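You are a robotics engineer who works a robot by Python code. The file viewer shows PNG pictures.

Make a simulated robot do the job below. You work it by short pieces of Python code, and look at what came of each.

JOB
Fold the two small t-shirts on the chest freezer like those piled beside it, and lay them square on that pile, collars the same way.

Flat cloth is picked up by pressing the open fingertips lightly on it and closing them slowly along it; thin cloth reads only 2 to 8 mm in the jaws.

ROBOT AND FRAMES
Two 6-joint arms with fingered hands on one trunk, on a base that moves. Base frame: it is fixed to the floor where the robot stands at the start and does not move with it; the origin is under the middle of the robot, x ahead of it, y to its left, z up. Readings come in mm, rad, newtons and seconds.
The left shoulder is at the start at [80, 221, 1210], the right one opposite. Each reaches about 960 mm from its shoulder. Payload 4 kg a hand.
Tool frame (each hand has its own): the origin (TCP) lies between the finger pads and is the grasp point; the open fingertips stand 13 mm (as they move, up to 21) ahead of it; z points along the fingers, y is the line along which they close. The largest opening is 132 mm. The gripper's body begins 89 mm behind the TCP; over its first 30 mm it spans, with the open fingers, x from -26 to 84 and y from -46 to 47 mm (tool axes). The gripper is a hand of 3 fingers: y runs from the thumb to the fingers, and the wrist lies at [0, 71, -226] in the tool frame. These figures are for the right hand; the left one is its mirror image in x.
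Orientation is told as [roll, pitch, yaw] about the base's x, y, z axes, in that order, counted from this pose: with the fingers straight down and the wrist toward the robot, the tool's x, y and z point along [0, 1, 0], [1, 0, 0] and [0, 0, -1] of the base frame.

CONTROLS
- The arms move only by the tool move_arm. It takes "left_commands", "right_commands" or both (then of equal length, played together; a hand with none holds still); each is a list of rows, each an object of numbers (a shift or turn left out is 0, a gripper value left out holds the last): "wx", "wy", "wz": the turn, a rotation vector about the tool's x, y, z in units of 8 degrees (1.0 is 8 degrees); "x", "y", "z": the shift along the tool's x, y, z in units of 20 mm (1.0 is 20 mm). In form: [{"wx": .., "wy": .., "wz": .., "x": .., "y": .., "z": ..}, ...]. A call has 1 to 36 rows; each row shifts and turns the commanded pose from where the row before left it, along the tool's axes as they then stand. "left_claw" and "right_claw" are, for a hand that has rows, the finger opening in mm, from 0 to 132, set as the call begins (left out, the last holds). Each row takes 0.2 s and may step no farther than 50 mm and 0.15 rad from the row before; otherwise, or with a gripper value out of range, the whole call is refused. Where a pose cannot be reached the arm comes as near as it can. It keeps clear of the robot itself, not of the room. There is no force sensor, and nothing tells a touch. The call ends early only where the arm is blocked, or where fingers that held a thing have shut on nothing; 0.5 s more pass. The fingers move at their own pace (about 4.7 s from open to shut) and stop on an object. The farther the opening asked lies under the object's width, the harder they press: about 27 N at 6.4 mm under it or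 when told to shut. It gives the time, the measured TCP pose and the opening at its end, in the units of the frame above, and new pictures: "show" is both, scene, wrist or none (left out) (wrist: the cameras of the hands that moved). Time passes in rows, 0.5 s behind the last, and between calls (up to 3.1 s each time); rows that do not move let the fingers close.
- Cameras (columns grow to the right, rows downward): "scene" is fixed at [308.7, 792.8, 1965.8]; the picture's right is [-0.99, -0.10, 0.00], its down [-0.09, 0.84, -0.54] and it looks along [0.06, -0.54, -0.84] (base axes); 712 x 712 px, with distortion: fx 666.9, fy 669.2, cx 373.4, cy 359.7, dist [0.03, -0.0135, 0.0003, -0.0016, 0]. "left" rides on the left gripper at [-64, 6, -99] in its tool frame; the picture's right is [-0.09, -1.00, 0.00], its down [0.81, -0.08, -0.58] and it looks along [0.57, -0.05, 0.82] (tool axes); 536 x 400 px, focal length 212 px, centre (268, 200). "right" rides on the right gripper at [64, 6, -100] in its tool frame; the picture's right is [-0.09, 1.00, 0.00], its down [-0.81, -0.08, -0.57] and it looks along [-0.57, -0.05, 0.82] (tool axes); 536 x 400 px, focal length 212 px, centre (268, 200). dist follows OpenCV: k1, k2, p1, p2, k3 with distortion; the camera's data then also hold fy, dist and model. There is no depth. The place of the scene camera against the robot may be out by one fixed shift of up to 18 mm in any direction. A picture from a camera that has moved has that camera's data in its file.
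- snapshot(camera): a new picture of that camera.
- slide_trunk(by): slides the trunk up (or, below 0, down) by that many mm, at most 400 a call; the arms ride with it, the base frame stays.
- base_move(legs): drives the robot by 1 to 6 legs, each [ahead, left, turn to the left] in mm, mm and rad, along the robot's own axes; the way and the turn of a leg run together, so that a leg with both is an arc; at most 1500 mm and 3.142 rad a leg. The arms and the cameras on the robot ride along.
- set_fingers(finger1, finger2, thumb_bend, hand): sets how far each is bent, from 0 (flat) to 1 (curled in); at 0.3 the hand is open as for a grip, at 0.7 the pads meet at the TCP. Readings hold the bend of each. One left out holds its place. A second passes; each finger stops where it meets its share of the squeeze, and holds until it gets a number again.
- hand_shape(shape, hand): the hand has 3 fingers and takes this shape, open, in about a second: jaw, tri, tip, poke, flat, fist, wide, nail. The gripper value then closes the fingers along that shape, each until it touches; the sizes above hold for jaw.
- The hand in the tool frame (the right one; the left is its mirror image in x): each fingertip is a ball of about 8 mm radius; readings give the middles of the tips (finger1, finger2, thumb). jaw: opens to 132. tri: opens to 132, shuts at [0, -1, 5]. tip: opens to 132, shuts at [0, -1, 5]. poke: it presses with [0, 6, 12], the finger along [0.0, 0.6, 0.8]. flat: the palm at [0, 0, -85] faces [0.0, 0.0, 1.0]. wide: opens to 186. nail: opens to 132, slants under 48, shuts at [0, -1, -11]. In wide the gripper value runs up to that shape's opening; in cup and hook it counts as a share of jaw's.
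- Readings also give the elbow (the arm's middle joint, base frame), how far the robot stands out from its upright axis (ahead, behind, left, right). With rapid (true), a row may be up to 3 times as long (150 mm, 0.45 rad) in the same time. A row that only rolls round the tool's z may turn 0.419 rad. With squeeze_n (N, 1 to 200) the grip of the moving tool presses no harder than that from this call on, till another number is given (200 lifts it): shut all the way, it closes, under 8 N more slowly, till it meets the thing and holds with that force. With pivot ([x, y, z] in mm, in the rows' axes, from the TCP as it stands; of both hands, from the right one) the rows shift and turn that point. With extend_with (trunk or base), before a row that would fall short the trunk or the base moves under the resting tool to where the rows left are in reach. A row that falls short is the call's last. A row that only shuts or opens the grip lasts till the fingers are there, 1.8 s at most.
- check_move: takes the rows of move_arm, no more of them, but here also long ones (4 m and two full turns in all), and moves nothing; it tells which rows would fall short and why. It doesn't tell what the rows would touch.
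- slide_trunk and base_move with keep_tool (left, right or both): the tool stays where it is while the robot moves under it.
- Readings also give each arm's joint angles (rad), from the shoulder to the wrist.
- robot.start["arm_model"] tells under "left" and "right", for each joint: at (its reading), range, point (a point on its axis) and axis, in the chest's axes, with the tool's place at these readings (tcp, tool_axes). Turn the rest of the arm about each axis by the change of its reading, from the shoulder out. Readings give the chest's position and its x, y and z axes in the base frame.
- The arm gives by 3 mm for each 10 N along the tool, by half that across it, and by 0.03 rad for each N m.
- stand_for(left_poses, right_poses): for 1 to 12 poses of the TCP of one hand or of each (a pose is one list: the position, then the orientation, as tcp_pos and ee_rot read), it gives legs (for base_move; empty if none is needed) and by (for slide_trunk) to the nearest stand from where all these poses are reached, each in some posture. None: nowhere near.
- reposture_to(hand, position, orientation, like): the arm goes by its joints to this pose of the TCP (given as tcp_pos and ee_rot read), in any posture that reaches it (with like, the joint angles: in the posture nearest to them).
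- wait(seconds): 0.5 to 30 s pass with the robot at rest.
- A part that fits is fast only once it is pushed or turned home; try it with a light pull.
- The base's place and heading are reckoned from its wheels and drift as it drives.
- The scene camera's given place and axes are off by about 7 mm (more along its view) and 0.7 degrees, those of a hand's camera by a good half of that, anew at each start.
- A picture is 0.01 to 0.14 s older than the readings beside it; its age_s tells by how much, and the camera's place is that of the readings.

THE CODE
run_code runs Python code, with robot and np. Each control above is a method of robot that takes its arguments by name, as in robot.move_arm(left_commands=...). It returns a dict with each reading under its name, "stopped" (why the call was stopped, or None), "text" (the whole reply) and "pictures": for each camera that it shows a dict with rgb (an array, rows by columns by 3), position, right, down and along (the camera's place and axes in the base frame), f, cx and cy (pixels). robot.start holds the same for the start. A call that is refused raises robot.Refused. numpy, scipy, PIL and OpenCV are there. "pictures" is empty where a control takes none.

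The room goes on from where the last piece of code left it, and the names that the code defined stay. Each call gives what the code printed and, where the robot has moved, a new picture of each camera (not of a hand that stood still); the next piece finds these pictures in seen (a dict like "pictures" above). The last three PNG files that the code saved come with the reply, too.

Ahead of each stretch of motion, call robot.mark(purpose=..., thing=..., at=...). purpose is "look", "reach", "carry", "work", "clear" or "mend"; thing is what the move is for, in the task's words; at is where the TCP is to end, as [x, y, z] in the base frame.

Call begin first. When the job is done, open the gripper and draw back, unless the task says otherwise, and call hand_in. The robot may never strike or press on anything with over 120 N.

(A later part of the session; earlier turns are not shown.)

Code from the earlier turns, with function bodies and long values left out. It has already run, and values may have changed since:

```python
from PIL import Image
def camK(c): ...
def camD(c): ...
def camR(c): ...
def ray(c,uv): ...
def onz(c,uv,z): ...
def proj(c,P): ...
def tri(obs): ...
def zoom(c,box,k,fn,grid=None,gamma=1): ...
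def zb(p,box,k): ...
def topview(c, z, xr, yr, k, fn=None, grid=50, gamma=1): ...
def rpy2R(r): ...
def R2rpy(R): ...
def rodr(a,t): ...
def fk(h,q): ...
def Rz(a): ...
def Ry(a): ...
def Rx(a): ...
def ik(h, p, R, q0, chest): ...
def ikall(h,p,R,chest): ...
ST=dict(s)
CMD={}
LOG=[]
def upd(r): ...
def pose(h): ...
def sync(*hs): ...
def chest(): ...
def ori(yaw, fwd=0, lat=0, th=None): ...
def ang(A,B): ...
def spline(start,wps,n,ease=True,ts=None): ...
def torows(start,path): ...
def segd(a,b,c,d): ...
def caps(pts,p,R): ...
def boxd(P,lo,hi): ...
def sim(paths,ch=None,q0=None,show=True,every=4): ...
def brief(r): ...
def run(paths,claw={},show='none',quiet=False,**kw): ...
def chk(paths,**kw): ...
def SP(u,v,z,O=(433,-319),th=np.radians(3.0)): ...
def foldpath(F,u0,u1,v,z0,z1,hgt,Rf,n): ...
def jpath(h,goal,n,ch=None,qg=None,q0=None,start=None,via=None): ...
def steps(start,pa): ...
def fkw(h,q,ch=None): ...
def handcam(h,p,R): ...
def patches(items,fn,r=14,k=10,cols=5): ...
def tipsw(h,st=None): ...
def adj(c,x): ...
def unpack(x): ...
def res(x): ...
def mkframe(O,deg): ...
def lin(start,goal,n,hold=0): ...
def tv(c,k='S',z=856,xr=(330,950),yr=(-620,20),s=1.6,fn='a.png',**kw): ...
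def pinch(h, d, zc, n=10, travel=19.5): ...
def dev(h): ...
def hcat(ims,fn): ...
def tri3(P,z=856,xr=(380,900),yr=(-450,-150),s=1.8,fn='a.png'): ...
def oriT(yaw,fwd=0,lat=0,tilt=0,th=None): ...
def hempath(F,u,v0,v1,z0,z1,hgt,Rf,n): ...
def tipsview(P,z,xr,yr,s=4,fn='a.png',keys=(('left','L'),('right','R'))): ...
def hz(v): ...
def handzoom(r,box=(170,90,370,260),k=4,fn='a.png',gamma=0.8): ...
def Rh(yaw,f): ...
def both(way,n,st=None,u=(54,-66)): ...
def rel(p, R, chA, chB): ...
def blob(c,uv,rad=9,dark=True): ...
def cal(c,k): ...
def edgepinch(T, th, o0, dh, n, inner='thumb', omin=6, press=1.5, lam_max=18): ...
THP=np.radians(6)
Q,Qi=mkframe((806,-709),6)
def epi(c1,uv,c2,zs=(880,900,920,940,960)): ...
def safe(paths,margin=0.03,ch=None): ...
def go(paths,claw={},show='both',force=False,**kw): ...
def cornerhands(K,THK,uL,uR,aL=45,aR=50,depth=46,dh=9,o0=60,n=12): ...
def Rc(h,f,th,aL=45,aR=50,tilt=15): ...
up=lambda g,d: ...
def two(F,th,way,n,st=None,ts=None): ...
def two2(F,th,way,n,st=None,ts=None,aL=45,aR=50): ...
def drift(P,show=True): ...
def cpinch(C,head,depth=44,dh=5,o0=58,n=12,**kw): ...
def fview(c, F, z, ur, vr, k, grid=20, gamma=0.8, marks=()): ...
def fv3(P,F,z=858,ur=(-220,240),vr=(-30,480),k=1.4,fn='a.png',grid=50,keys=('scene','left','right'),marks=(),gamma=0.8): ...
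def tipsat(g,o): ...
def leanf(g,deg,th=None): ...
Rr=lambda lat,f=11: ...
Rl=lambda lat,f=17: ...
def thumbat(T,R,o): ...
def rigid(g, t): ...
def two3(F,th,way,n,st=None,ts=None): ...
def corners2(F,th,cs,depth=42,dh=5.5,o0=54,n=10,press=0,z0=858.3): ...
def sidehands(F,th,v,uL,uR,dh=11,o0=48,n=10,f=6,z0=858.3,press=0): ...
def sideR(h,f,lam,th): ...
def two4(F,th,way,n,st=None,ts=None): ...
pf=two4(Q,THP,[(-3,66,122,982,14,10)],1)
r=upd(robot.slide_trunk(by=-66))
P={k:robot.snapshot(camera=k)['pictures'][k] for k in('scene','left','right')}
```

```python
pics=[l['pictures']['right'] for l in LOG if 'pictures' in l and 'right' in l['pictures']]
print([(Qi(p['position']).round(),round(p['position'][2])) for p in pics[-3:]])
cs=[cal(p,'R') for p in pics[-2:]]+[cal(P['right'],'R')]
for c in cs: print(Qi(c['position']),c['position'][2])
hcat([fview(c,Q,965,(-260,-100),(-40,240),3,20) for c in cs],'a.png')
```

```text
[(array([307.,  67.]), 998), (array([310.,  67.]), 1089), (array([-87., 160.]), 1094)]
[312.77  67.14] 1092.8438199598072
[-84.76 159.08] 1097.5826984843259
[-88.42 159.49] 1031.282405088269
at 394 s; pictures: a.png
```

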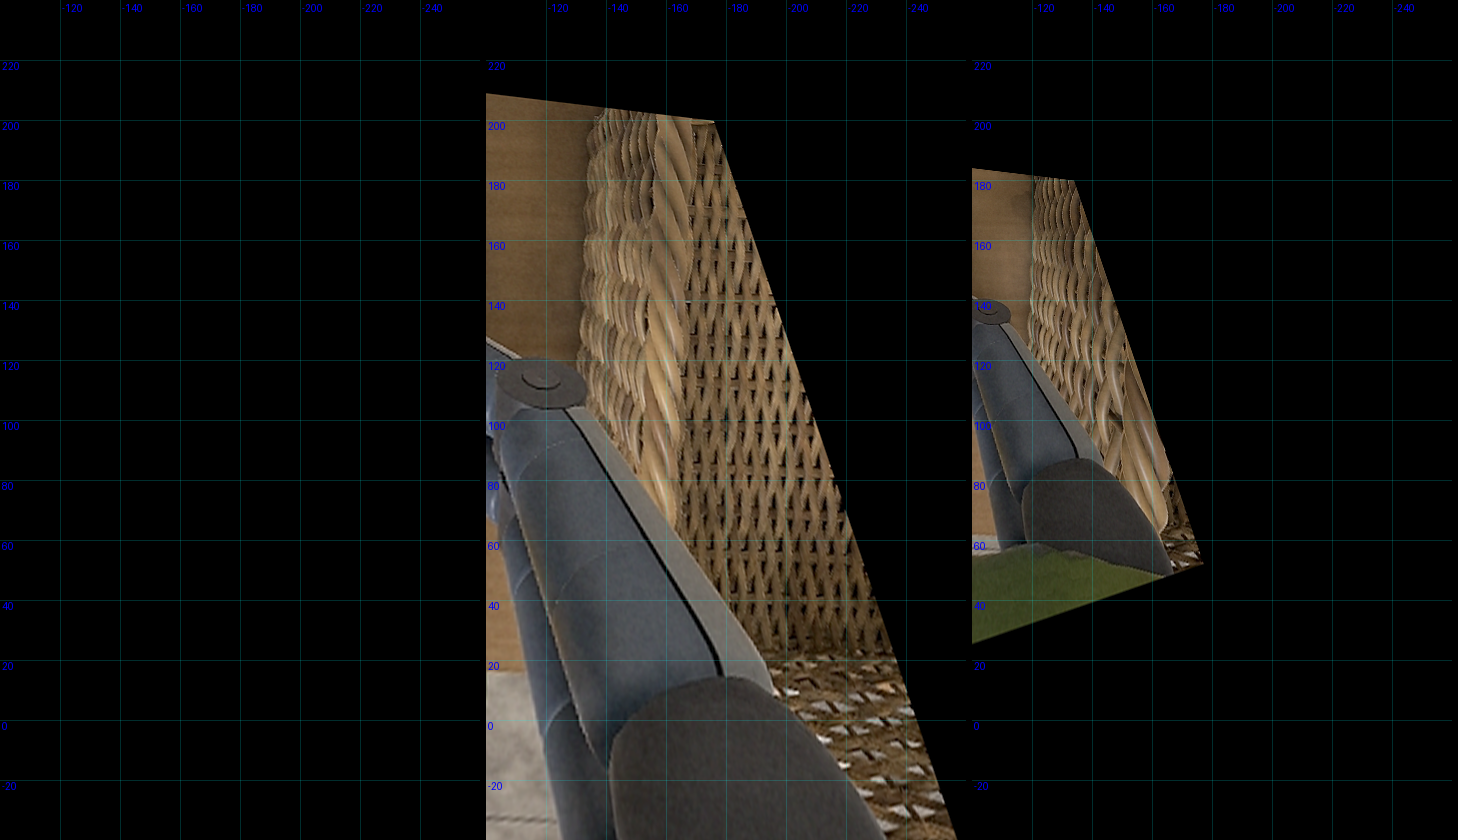

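```python
p1=two4(Q,THP,[(-2,66,122,902,12,9)],3)
st={h:p1[h][-1] for h in p1}
p2=two4(Q,THP,[(-2,70,122,902,12,3),(-2,82,122,904,12,-3),(-2,90,122,902,12,-6),(-2,90,122,896,12,-6),(-2,88,124,935,12,-5)],15,st=st,ts=[0.35,0.55,0.68,0.78,1])
q=sim(p1,every=2);sim(p2,q0=q,every=3)
print([np.r_[Qi(t),t[2]].round() for t in tipsat(p2['right'][11],22)])
r=go(p1,show='none')
robot.mark(purpose='clear',thing='yellow t-shirt on the pile',at=[float(x) for x in p2['left'][-1][0]])
r=go(p2,claw={'left':22,'right':22})
P=r['pictures']
fv3(P,Q,z=900,ur=(-150,150),vr=(-60,260),k=2.5,grid=20,keys=('left','right'))
zoom(P['scene'],(110,0,310,130),5.5,'b.png',grid=20,gamma=0.75)
```

```text
0 | l [ 921 -632  913] q[-0.12  1.01  0.69  0.84 -1.4   1.59] e0 dq0.07 table90 | r [ 935 -764  913] q[-0.01  1.02  0.69  0.87 -1.51  1.49] e0 dq0.05 basket29  self69 
 2 | l [ 921 -633  902] q[-0.13  1.05  0.6   0.84 -1.38  1.57] e0 dq0.04 table80 | r [ 934 -764  902] q[-0.02  1.05  0.6   0.86 -1.49  1.47] e0 dq0.04 basket24  self68 
 0 | l [ 921 -633  902] q[-0.13  1.05  0.61  0.82 -1.38  1.58] e0 dq0.01 table80 | r [ 934 -764  902] q[-0.02  1.05  0.61  0.85 -1.49  1.48] e0 dq0.01 basket25  self67 
 3 | l [ 920 -631  902] q[-0.15  1.05  0.62  0.76 -1.38  1.61] e0 dq0.02 table81 | r [ 935 -766  902] q[-0.03  1.04  0.64  0.79 -1.49  1.51] e0 dq0.02 basket30  self60 
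 6 | l [ 920 -623  903] q[-0.17  1.05  0.63  0.66 -1.39  1.65] e0 dq0.05 table83 | r [ 935 -773  903] q[-0.05  1.03  0.68  0.69 -1.49  1.55] e0 dq0.05 basket35  self54 
 9 | l [ 918 -609  900] q[-0.18  1.06  0.63  0.55 -1.39  1.69] e0 dq0.02 table79 | r [ 937 -788  900] q[-0.07  1.03  0.69  0.58 -1.5   1.58] e0 dq0.02 basket32  self61 
12 | l [ 919 -609  910] q[-0.18  1.06  0.65  0.56 -1.41  1.69] e0 dq0.02 table90 | r [ 938 -787  910] q[-0.06  1.04  0.71  0.59 -1.51  1.59] e0 dq0.02 basket36  self62 
14 | l [ 920 -611  935] q[-0.18  1.08  0.69  0.56 -1.46  1.72] e0 dq0.02 table114 | r [ 939 -786  935] q[-0.06  1.05  0.74  0.6  -1.56  1.62] e0 dq0.02 basket50  self61 
[array([-111.,  135.,  900.]), array([-111.,  111.,  895.]), array([-73., 123., 895.])]
t 395.1 stopped None
left [ 920.2 -633.   902.4] dev [-0.44 -0.4   0.4 ] rot0.006 open 0.0 q [-0.12  1.03  0.66  0.84 -1.4   1.59] tips [[-11.7, 3.7, 6.8], [12.0, 5.8, 6.1], [0.1, -15.3, 4.9]]
right [ 933.7 -763.9  901.3] dev [-0.74 -0.02 -0.7 ] rot0.005 open 0.0 q [-0.02  1.05  0.61  0.86 -1.5   1.48] tips [[12.0, 3.8, 5.7], [-11.9, 4.2, 6.0], [0.0, -13.2, 5.3]]
t 398.9 stopped None
left [ 919.9 -611.   934.4] dev [-0.43 -0.49 -0.6 ] rot0.008 open 21.5 q [-0.17  1.06  0.74  0.56 -1.48  1.74] tips [[-12.1, 18.9, 4.5], [11.8, 18.6, 5.3], [0.4, -19.8, 4.2]]
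right [ 937.7 -784.8  934.2] dev [-1.03  0.75 -0.8 ] rot0.009 open 22.6 q [-0.07  1.05  0.75  0.6  -1.57  1.62] tips [[12.0, 19.2, 5.2], [-12.1, 18.7, 4.3], [-0.5, -20.3, 4.0]]
at 399 s; pictures: scene, right, left, a.png, b.png
```

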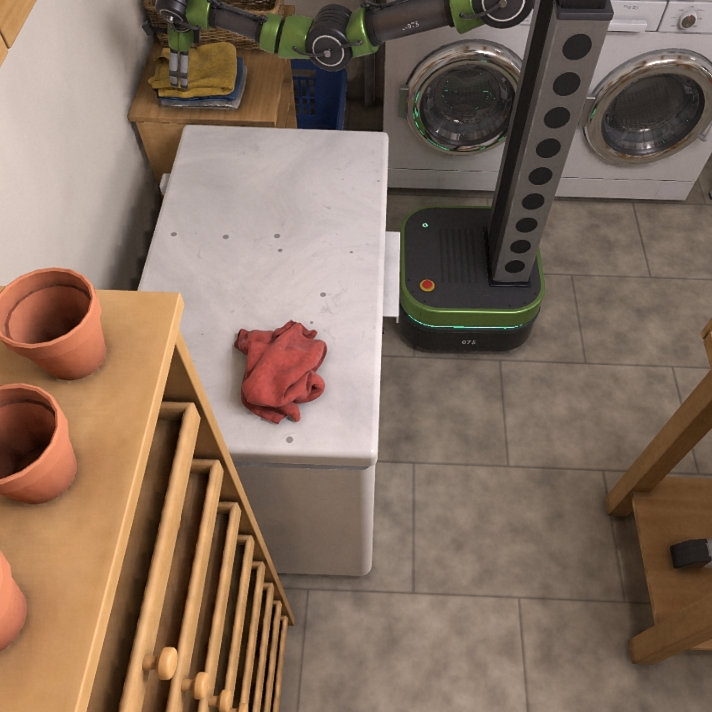

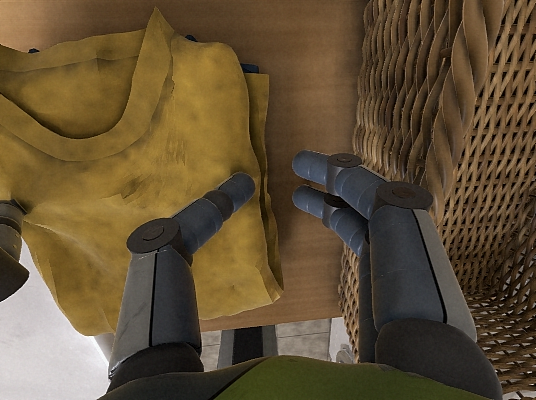

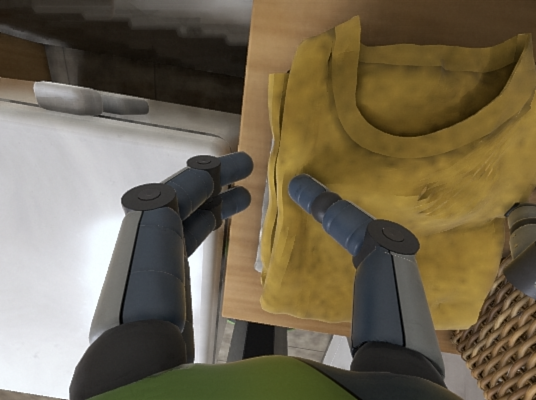

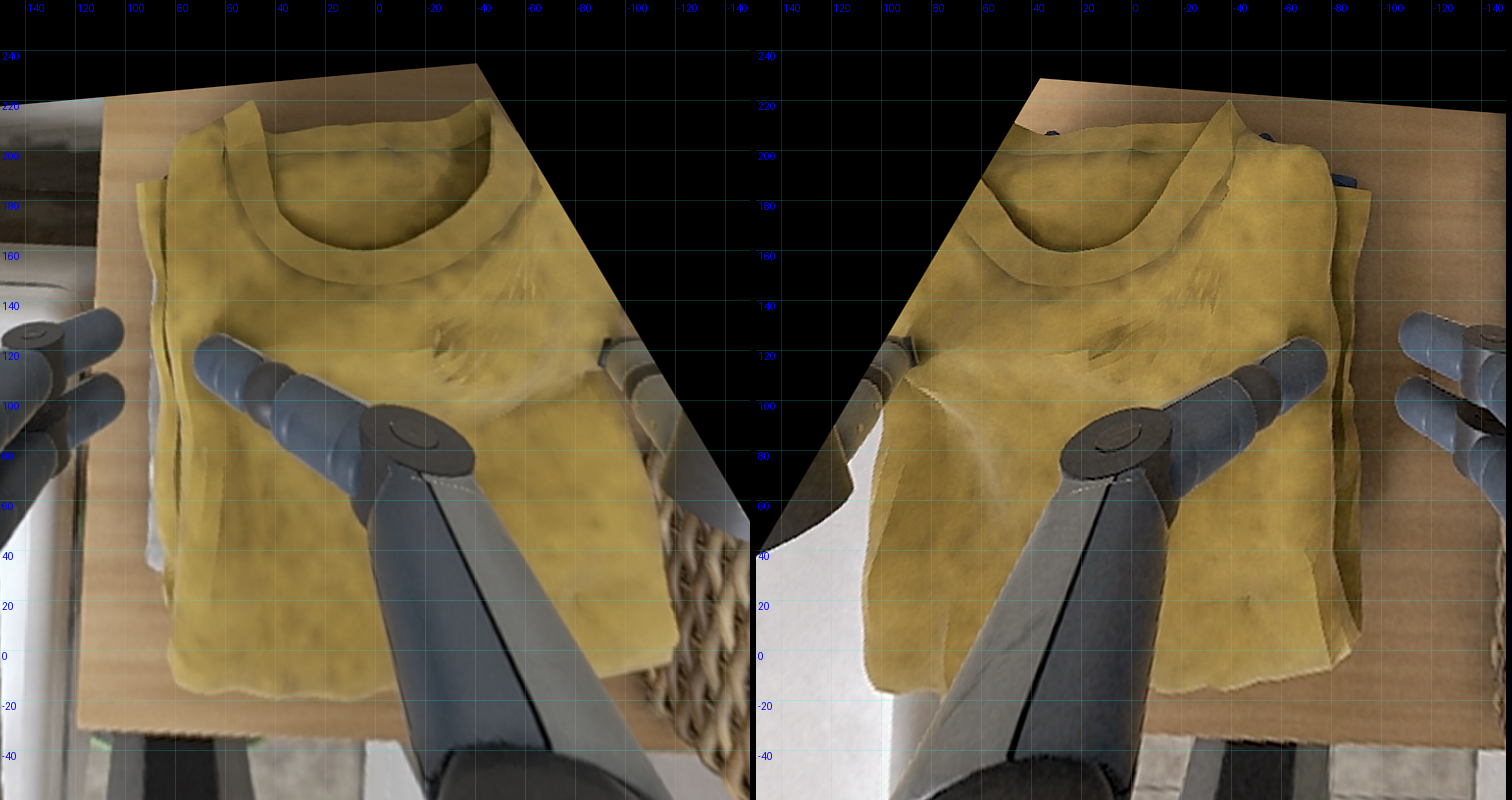

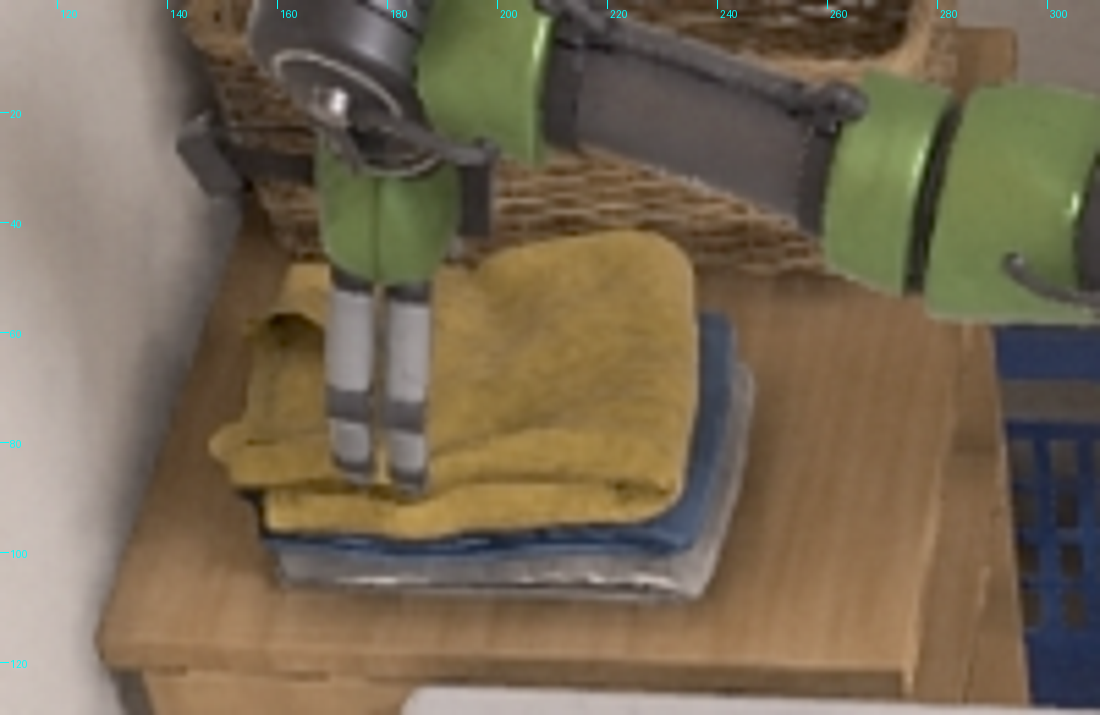

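```python
print(ST['time'], {h:(Qi(pose(h)[0]).round(),pose(h)[0][2]) for h in CMD}, chest())
P={k:robot.snapshot(camera=k)['pictures'][k] for k in('scene','left','right')}
cS,cL,cR=cal(P['scene'],'S'),cal(P['left'],'L'),cal(P['right'],'R')
for n,o in {'nearL':[(cL,(263,308)),(cR,(78,333))],'nearR':[(cL,(484,324)),(cR,(277,300))],'neckL':[(cL,(359,15)),(cR,(0,42))],'neckR':[(cL,(530,33)),(cR,(156,7))],'necklow':[(cL,(412,139)),(cR,(75,138))]}.items():
    p,e=tri(o);print(n,Qi(p),p[2],np.round(e,1))
w=[(-1,86,100,945,12,-5),(-1,84,42,945,10,-5),(-1,87,38,899,10,-6),(-1,87,40,942,10,-5),(-1,86,178,938,17,-5),(-1,86,182,896,17,-6),(-1,86,176,945,17,-5)]
st=dict(CMD);segs=[]
for ws,n in((w[:3],11),(w[3:6],15),(w[6:],4)):
    s=two4(Q,THP,ws,n,st=st);segs.append(s);st={h:s[h][-1] for h in s}
pp={h:sum([s[h] for s in segs],[]) for h in CMD}
sim(pp,every=5);print(safe(pp))
```

```text
398.9 {'left': (array([ 86., 124.]), np.float64(934.4)), 'right': (array([-89., 123.]), np.float64(934.2))} (121.1, -730.6, 1273.1, 0.088)
nearL [79.34 13.15] 921.3857278543289 [0.4 0.4]
nearR [-84.55  36.78] 933.521324451725 [2. 2.]
neckL [ 48.37 216.19] 898.8570917585222 [3.9 3.9]
neckR [-41.16 218.3 ] 905.414016154649 [0.4 0.4]
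necklow [ 10.95 160.33] 925.3684699097564 [0.4 0.4]
 0 | l [ 914 -611  939] q[-0.18  1.05  0.76  0.56 -1.49  1.75] e0 dq0.02 table118 | r [ 932 -785  939] q[-0.06  1.02  0.81  0.6  -1.59  1.64] e0 dq0.06 basket52  self60 
 5 | l [ 844 -622  945] q[-0.2   0.83  1.22  0.56 -1.7   1.91] e0 dq0.07 table125 | r [ 862 -788  945] q[-0.08  0.81  1.26  0.62 -1.8   1.8 ] e0 dq0.07 basket58  self52 
10 | l [ 835 -619  899] q[-0.21  0.76  1.21  0.54 -1.65  1.87] e0 dq0.02 table79 | r [ 853 -793  899] q[-0.08  0.74  1.25  0.59 -1.74  1.76] e0 dq0.02 basket32  self55 
15 | l [ 847 -618  942] q[-0.2   0.82  1.22  0.56 -1.69  1.89] e0 dq0.03 table121 | r [ 865 -791  942] q[-0.07  0.8   1.25  0.61 -1.78  1.78] e0 dq0.03 basket54  self59 
20 | l [ 962 -607  939] q[-0.17  1.31  0.21  0.6  -1.19  1.54] e4 dq0.34 table117 | r [ 980 -778  939] q[-0.07  1.31  0.21  0.63 -1.28  1.42] e1 dq0.40 basket55  self57 !!
21 | l [ 973 -606  938] q[-0.17  1.31  0.21  0.6  -1.16  1.51] e9 dq0.03 wall109 | r [ 991 -777  938] q[-0.07  1.31  0.21  0.63 -1.24  1.4 ] e6 dq0.03 basket54  self57 !!
22 | l [ 975 -606  934] q[-0.17  1.3   0.21  0.6  -1.14  1.51] e11 dq0.02 wall106 | r [ 993 -777  934] q[-0.07  1.3   0.21  0.63 -1.23  1.39] e8 dq0.02 basket52  self56 !!
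23 | l [ 977 -606  921] q[-0.17  1.28  0.21  0.6  -1.12  1.5 ] e13 dq0.02 table98 | r [ 995 -777  921] q[-0.07  1.28  0.21  0.63 -1.2   1.38] e11 dq0.03 basket45  self55 !!
24 | l [ 978 -605  907] q[-0.17  1.26  0.21  0.6  -1.09  1.48] e16 dq0.03 table84 | r [ 996 -777  907] q[-0.07  1.26  0.21  0.63 -1.18  1.37] e13 dq0.03 basket40  self54 !!
25 | l [ 978 -605  896] q[-0.17  1.25  0.21  0.6  -1.07  1.47] e18 dq0.02 table73 | r [ 996 -776  896] q[-0.07  1.25  0.21  0.63 -1.16  1.36] e15 dq0.02 basket34  self53 !!
26 | l [ 977 -606  906] q[-0.17  1.26  0.21  0.6  -1.09  1.48] e16 dq0.02 table82 | r [ 995 -777  906] q[-0.07  1.26  0.21  0.63 -1.18  1.37] e13 dq0.02 basket39  self54 !!
27 | l [ 975 -606  920] q[-0.17  1.28  0.21  0.6  -1.12  1.5 ] e12 dq0.03 table97 | r [ 993 -777  920] q[-0.07  1.28  0.21  0.63 -1.21  1.38] e9 dq0.03 basket45  self55 !!
28 | l [ 973 -606  935] q[-0.17  1.3   0.21  0.6  -1.15  1.51] e9 dq0.03 wall108 | r [ 991 -777  935] q[-0.07  1.3   0.21  0.63 -1.23  1.4 ] e6 dq0.03 basket52  self56 !!
29 | l [ 972 -606  945] q[-0.17  1.32  0.21  0.6  -1.16  1.52] e7 dq0.02 wall110 | r [ 990 -777  945] q[-0.07  1.32  0.21  0.63 -1.25  1.41] e5 dq0.02 basket58  self57 !!
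left row 20 e3.8 [-0.17  1.31  0.21  0.6  -1.19  1.54]
right row 20 e1.0 [-0.07  1.31  0.21  0.63 -1.28  1.42]
False
at 399 s; pictures: none, as the robot has not moved
```

```python
w=[(-1,70,100,958,12,2),(-1,55,36,958,8,7),(-1,55,32,899,8,7),(-1,55,34,950,8,7),(-1,55,140,950,17,7),(-1,55,144,900,17,7),(-1,60,130,965,15,7)]
st=dict(CMD);segs=[]
for ws,n in((w[:3],13),(w[3:6],15),(w[6:],5)):
    s=two4(Q,THP,ws,n,st=st);segs.append(s);st={h:s[h][-1] for h in s}
pp={h:sum([s[h] for s in segs],[]) for h in CMD}
sim(pp,every=4);print(safe(pp))
for i in(12,27):print([np.r_[Qi(t),t[2]].round() for t in tipsat(pp['right'][i],30)])
chk(pp)
```

```text
0 | l [ 917 -615  941] q[-0.17  1.06  0.74  0.59 -1.48  1.74] e0 dq0.02 table121 | r [ 934 -782  941] q[-0.06  1.04  0.78  0.62 -1.58  1.63] e0 dq0.03 basket55  self58 
 4 | l [ 878 -639  958] q[-0.17  0.92  1.05  0.71 -1.6   1.85] e0 dq0.09 table138 | r [ 892 -765  958] q[-0.05  0.91  1.07  0.76 -1.71  1.75] e0 dq0.09 basket71  self45 
 8 | l [ 834 -652  952] q[-0.17  0.8   1.24  0.78 -1.67  1.94] e0 dq0.01 freezer123 | r [ 846 -761  952] q[-0.05  0.79  1.26  0.84 -1.78  1.85] e0 dq0.01 basket67  self41 
12 | l [ 832 -652  899] q[-0.17  0.75  1.19  0.78 -1.6   1.86] e0 dq0.02 table79 | r [ 844 -761  899] q[-0.05  0.74  1.21  0.83 -1.71  1.77] e0 dq0.02 basket34  self41 
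16 | l [ 834 -652  949] q[-0.17  0.8   1.24  0.78 -1.67  1.94] e0 dq0.01 freezer122 | r [ 845 -761  949] q[-0.05  0.79  1.26  0.84 -1.78  1.84] e0 dq0.01 basket65  self41 
20 | l [ 898 -645  950] q[-0.16  0.94  0.95  0.77 -1.52  1.76] e0 dq0.14 table128 | r [ 910 -754  950] q[-0.05  0.93  0.97  0.81 -1.63  1.67] e0 dq0.14 basket66  self41 
24 | l [ 942 -640  939] q[-0.15  1.08  0.65  0.78 -1.35  1.59] e0 dq0.04 table116 | r [ 953 -750  939] q[-0.04  1.06  0.68  0.82 -1.46  1.5 ] e0 dq0.04 basket59  self41 
28 | l [ 941 -640  910] q[-0.15  1.08  0.56  0.8  -1.3   1.52] e0 dq0.06 table86 | r [ 953 -751  910] q[-0.04  1.06  0.59  0.83 -1.41  1.44] e0 dq0.05 basket40  self42 
32 | l [ 929 -637  965] q[-0.15  1.06  0.77  0.77 -1.45  1.68] e0 dq0.03 table142 | r [ 942 -756  965] q[-0.04  1.05  0.78  0.81 -1.56  1.59] e0 dq0.03 basket74  self51 
True
[array([-78.,  45., 893.]), array([-78.,  21., 890.]), array([-32.,  32., 898.])]
[array([-78., 158., 896.]), array([-78., 135., 889.]), array([-32., 144., 899.])]
every row is in reach
left fingertips at the last pose, as now bent (base frame): [[940.0, -617.0, 961.0], [917.0, -620.0, 954.0], [931.0, -657.0, 963.0]]
right fingertips at the last pose, as now bent (base frame): [[956.0, -772.0, 960.0], [933.0, -775.0, 954.0], [939.0, -736.0, 963.0]]
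at 399 s; pictures: scene
```

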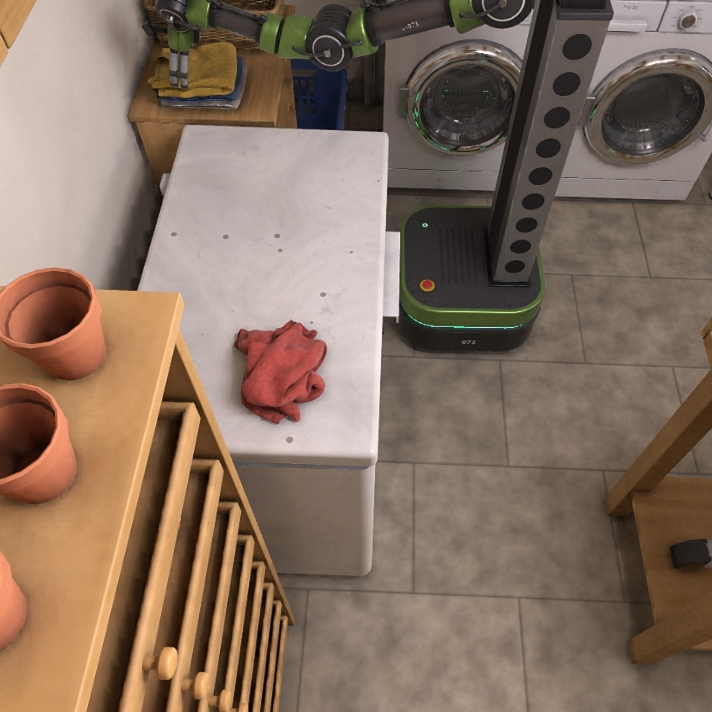

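```python
robot.mark(purpose='work',thing='pat the yellow t-shirt flat on the pile',at=[float(x) for x in pp['left'][-1][0]])
r=go(pp)
P=r['pictures']
fv3(P,Q,z=905,ur=(-150,150),vr=(-60,260),k=2.5,grid=20,keys=('left','right'))
zoom(P['scene'],(110,0,310,130),5.5,'b.png',grid=20,gamma=0.75)
```

```text
t 406.1 stopped None
left [ 928.4 -636.4  964.9] dev [-0.72  0.33 -0.1 ] rot0.004 open 22.6 q [-0.14  1.04  0.82  0.77 -1.47  1.7 ] tips [[-12.1, 18.9, 4.5], [11.8, 18.6, 5.3], [0.4, -19.8, 4.2]]
right [ 940.5 -756.1  963.9] dev [-1.16 -0.02 -1.1 ] rot0.006 open 23.3 q [-0.04  1.04  0.8   0.81 -1.57  1.59] tips [[12.0, 19.2, 5.2], [-12.1, 18.7, 4.3], [-0.5, -20.3, 4.0]]
at 406 s; pictures: scene, right, left, a.png, b.png
```

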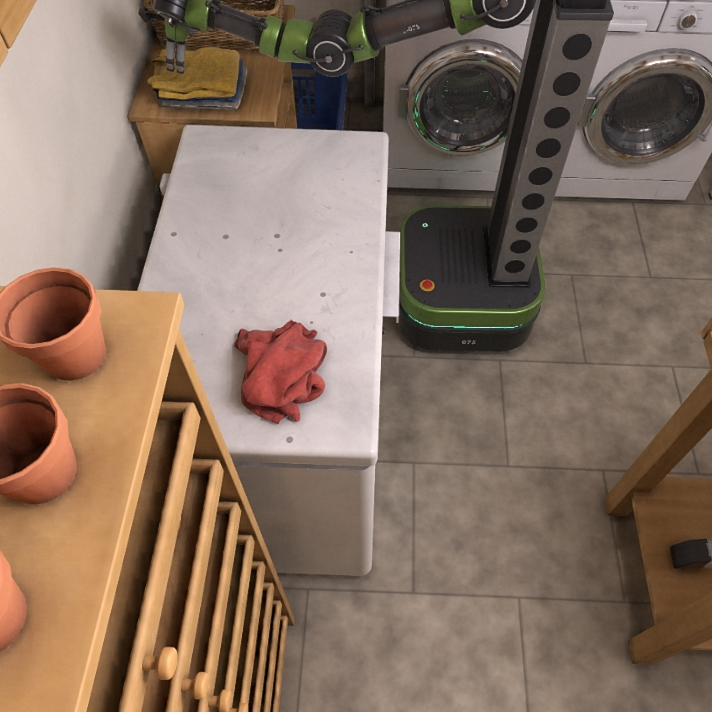

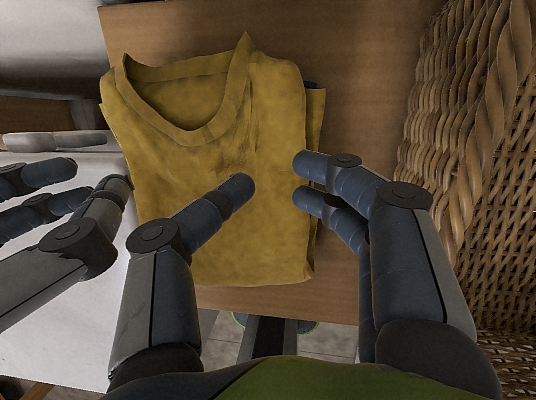

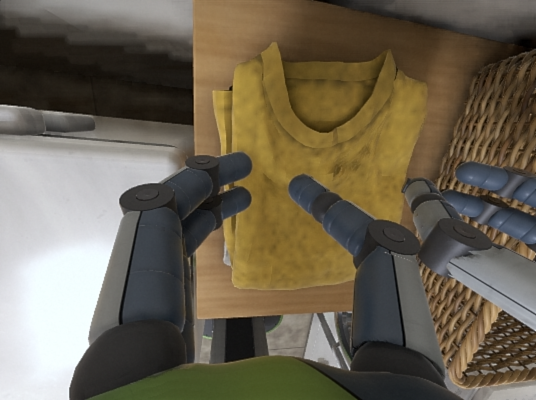

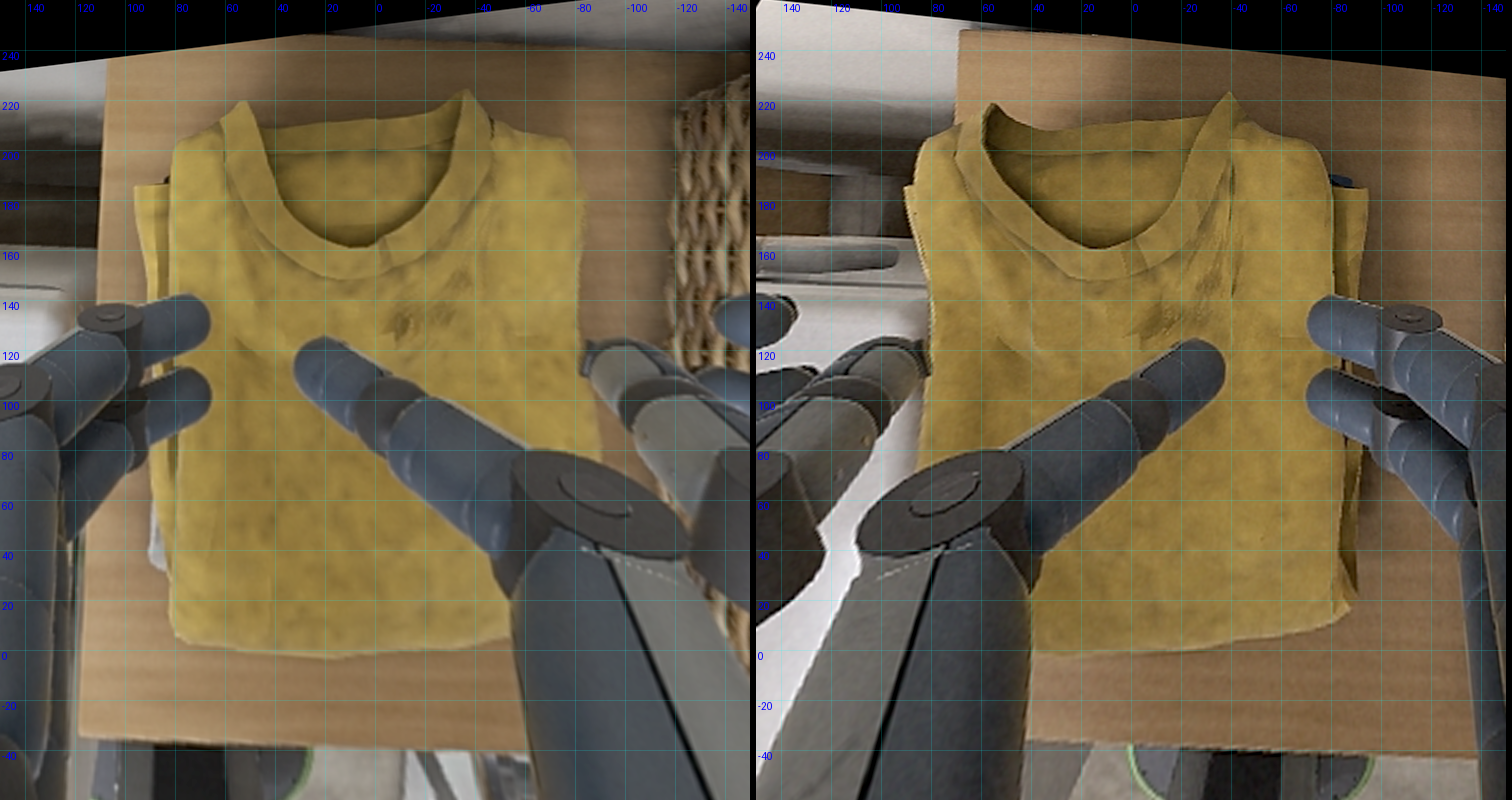

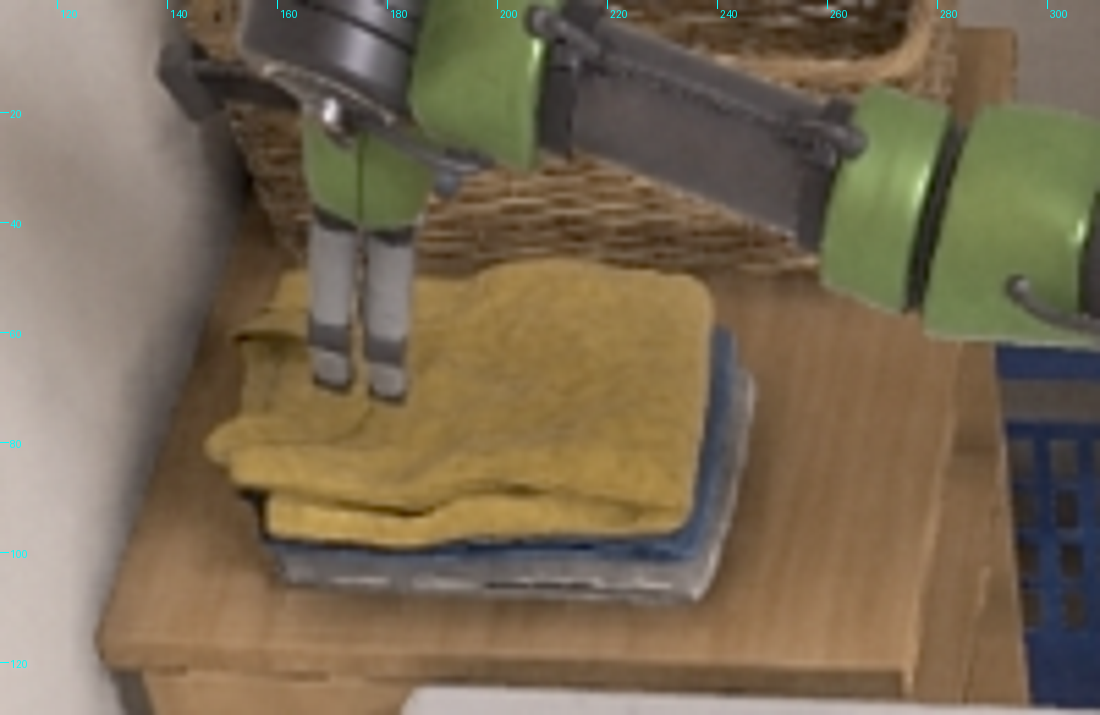

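```python
acc=np.mean([robot.snapshot(camera='scene')['pictures']['scene']['rgb'].astype(float) for i in range(4)],axis=0)
PS=dict(P['scene']);PS['rgb']=acc.astype(np.uint8)
zoom(PS,(220,305,340,435),8,'a.png',grid=10,gamma=0.7)
topview(cal(PS,'S'),865,(410,700),(-20,290),3.2,'b.png',grid=25,gamma=0.7)
# earlier hand pictures that saw the red shirt from near
cands=[]
for i,l in enumerate(LOG):
    for h in('left','right'):
        p=l.get('pictures',{}).get(h)
        if p is None: continue
        d=np.array([550,130,870])-p['position'];
        if d@p['along']>0:
            uv=proj(p,[550,130,870])[0]
            if 20<uv[0]<516 and 20<uv[1]<350: cands.append((round(np.linalg.norm(d)),i,h,uv.round(),np.round(p['position'])))
cands.sort(key=lambda x:x[0]);print(*cands[:12],sep='\n')
```

```text
(273, 4, 'left', array([225., 130.]), array([ 490.,   31., 1117.]))
(319, 12, 'left', array([ 34., 312.]), array([786., -58., 975.]))
(417, 16, 'left', array([ 28., 235.]), array([ 772., -176., 1048.]))
(500, 17, 'left', array([ 44., 214.]), array([ 782., -300.,  978.]))
(532, 15, 'left', array([ 35., 213.]), array([ 785., -335.,  980.]))
(563, 14, 'left', array([ 39., 211.]), array([ 786., -368.,  984.]))
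(568, 21, 'right', array([ 47., 301.]), array([ 507., -413., 1032.]))
(582, 24, 'right', array([120., 294.]), array([ 580., -408., 1088.]))
(593, 104, 'right', array([ 61., 282.]), array([ 490., -446.,  998.]))
(597, 22, 'right', array([199., 348.]), array([ 841., -371., 1015.]))
(610, 50, 'right', array([ 75., 332.]), array([ 556., -473.,  965.]))
(617, 51, 'right', array([ 94., 312.]), array([ 556., -472., 1005.]))
at 406 s; pictures: a.png, b.png
```

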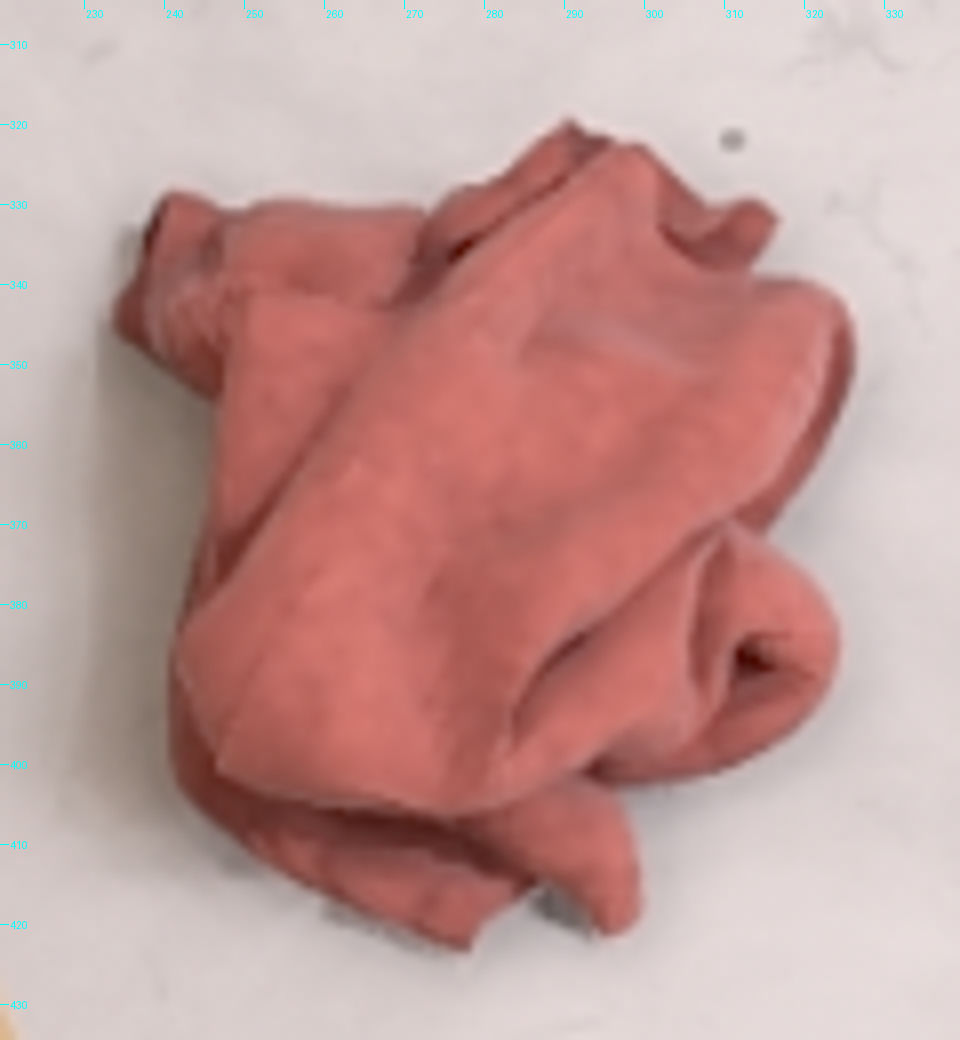

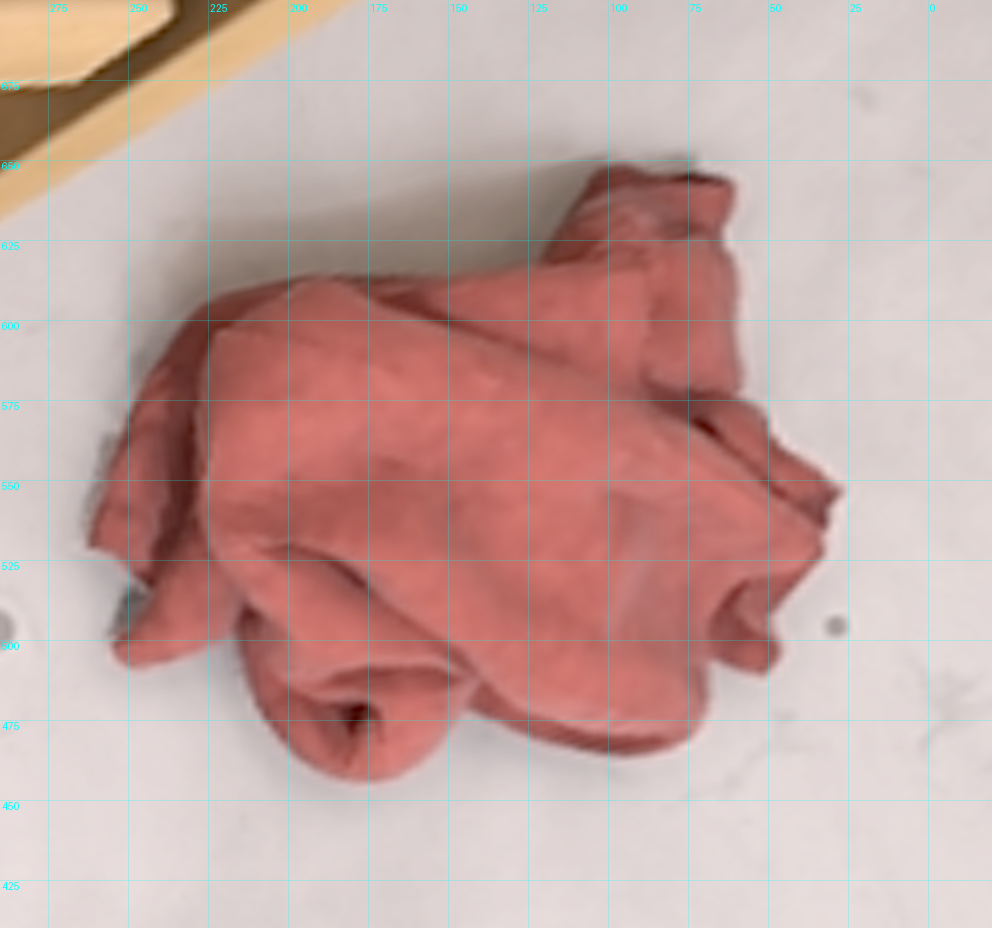

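```python
p=LOG[4]['pictures']['left'];zoom(p,(130,30,330,220),5.5,'a.png',grid=20,gamma=0.7)
ims=[]
for i,h in((12,'left'),(16,'left'),(17,'left'),(21,'right'),(24,'right'),(22,'right')):
    p=LOG[i]['pictures'][h];uv=proj(p,[550,130,870])[0];b=(int(max(0,uv[0]-60)),int(uv[1]-70),int(max(0,uv[0]-60))+130,int(uv[1]+70))
    ims.append(Image.fromarray((255*(p['rgb']/255.)**0.7).astype(np.uint8)).crop(b).resize((585,630),Image.BICUBIC))
hcat(ims[:3],'b.png');hcat(ims[3:],'c.png')
```

```text
at 406 s; pictures: a.png, b.png, c.png
```

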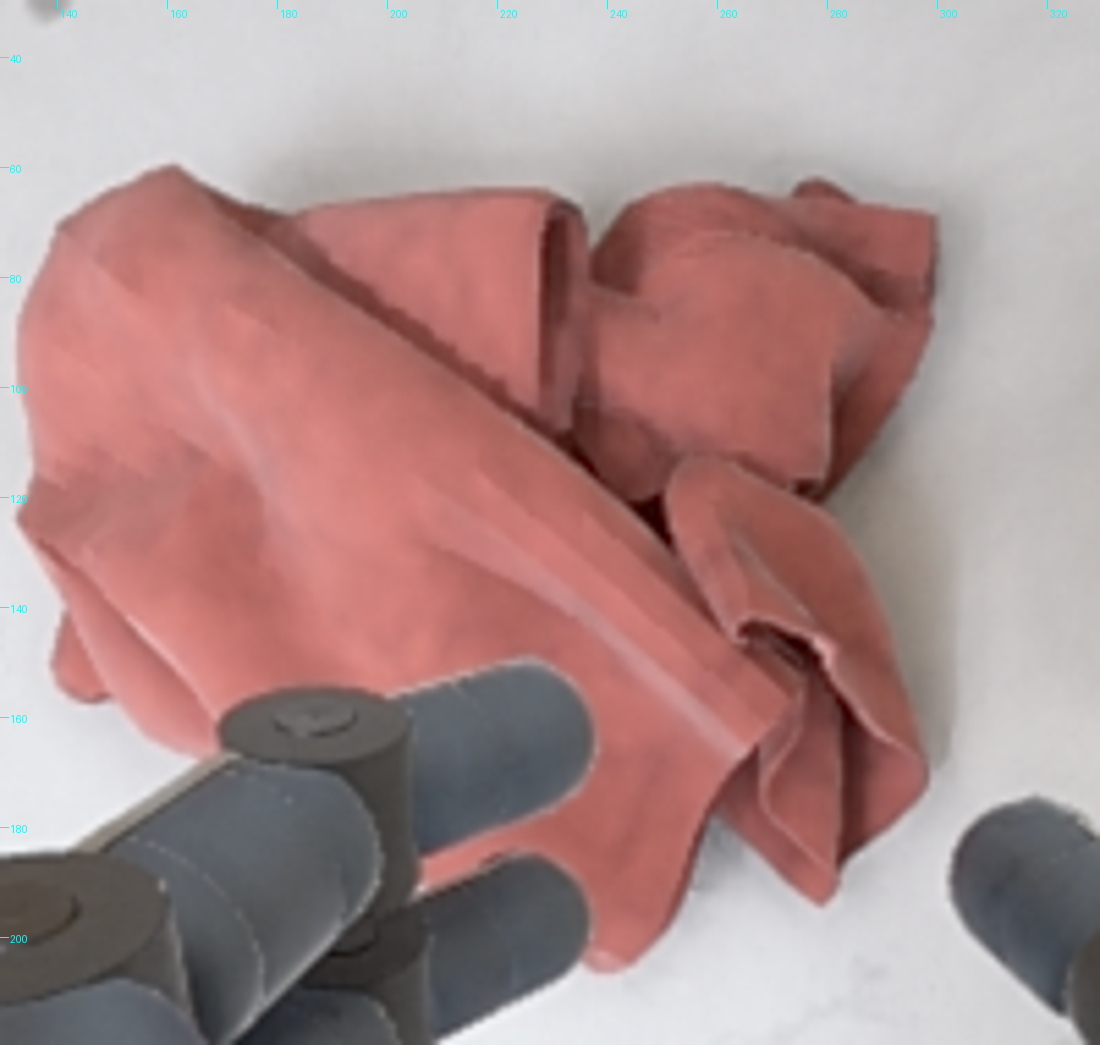

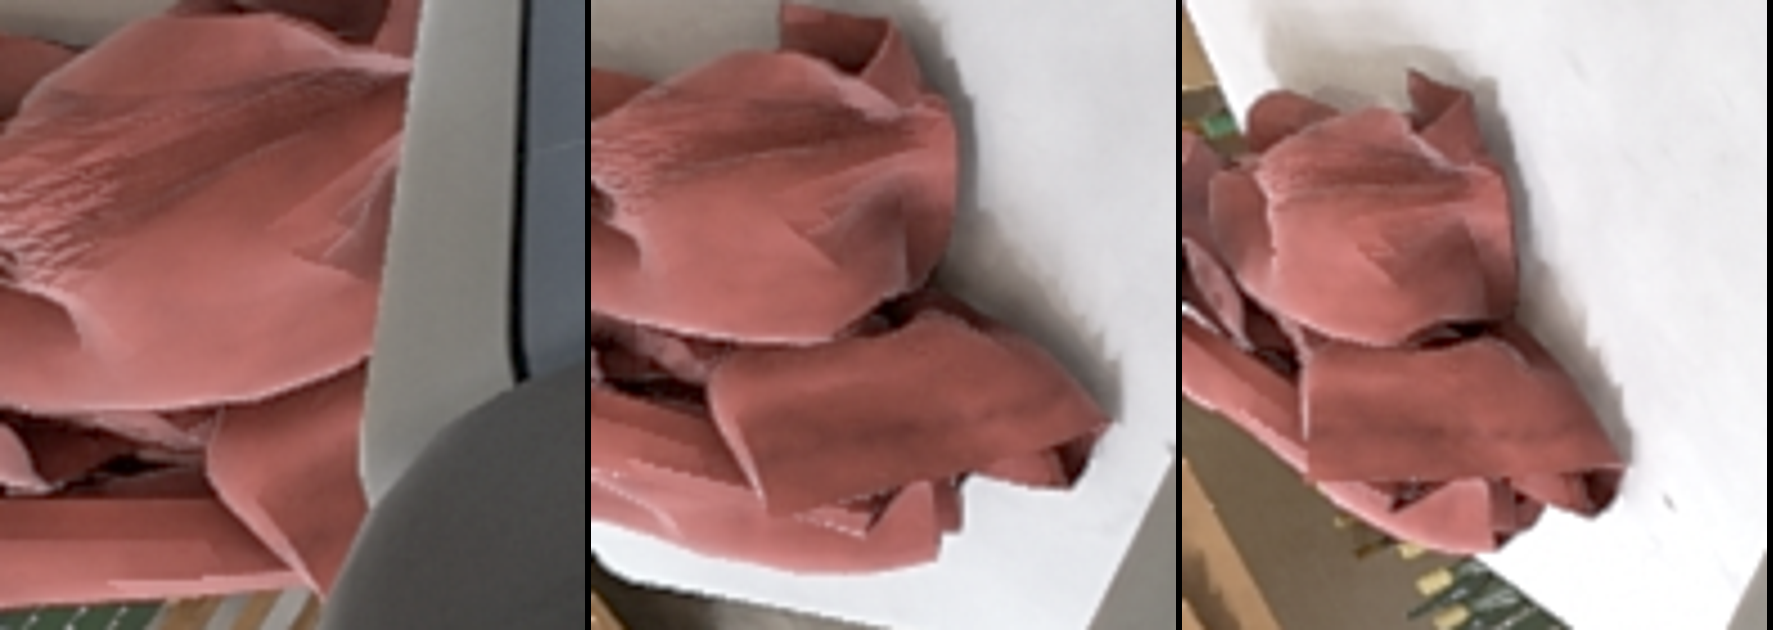

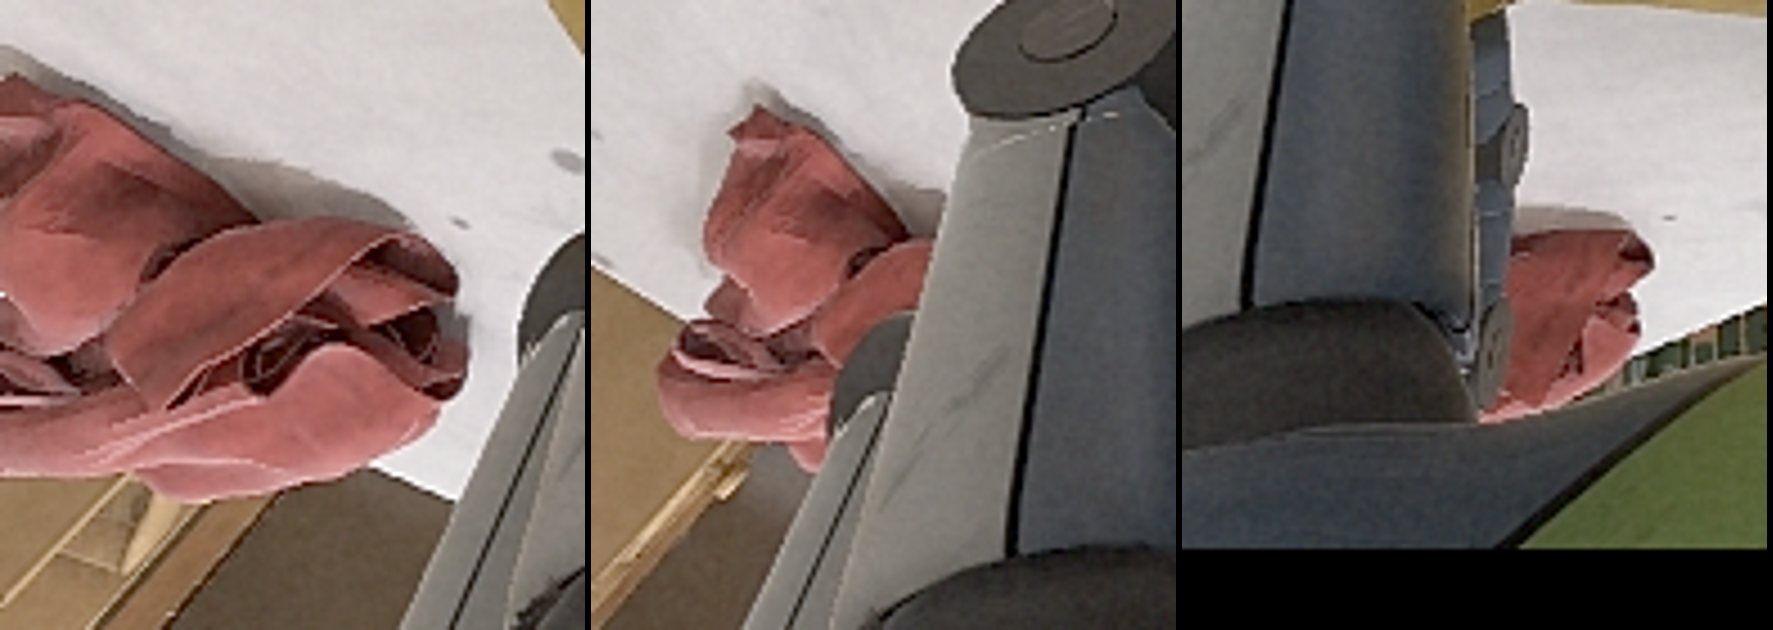

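```python
robot.mark(purpose='clear',thing='pile with the yellow t-shirt',at=[928,-636,1040])
r=upd(robot.slide_trunk(by=75));sync()
def legto(x,y,th):
    x0,y0,t0=ST['robot x, y, heading'];d=Rz(-(t0+th)/2)[:2,:2]@np.array([x-x0,y-y0]);return [float(d[0]),float(d[1]),float(th-t0)]
lg=legto(45,-255,0.061);print(lg)
robot.mark(purpose='reach',thing='red t-shirt',at=[540,30,900])
r=upd(robot.base_move(legs=[lg]));sync();print(r['stopped'],ST['robot x, y, heading'],chest())
P={k:robot.snapshot(camera=k)['pictures'][k] for k in('scene','left','right')}
print(drift(P),{h:CMD[h][0] for h in CMD})
```

```text
[-33.92859575288067, 481.8619515901184, -0.026999999999999996]
None [49.8, -269.2, 0.048] (55.5, -267.4, 1349.5, 0.048)
left 0 [-6.31  0.6 ]
left 2 [ 1.56 -5.35]
right 0 [ 0.31 -6.39]
right 1 [1.83 3.42]
[ 0.94 -2.38  0.  ] {'left': array([ 865. , -201.5, 1039.6]), 'right': array([ 873.3, -320.8, 1039. ])}
at 410 s; pictures: scene, right, left
```

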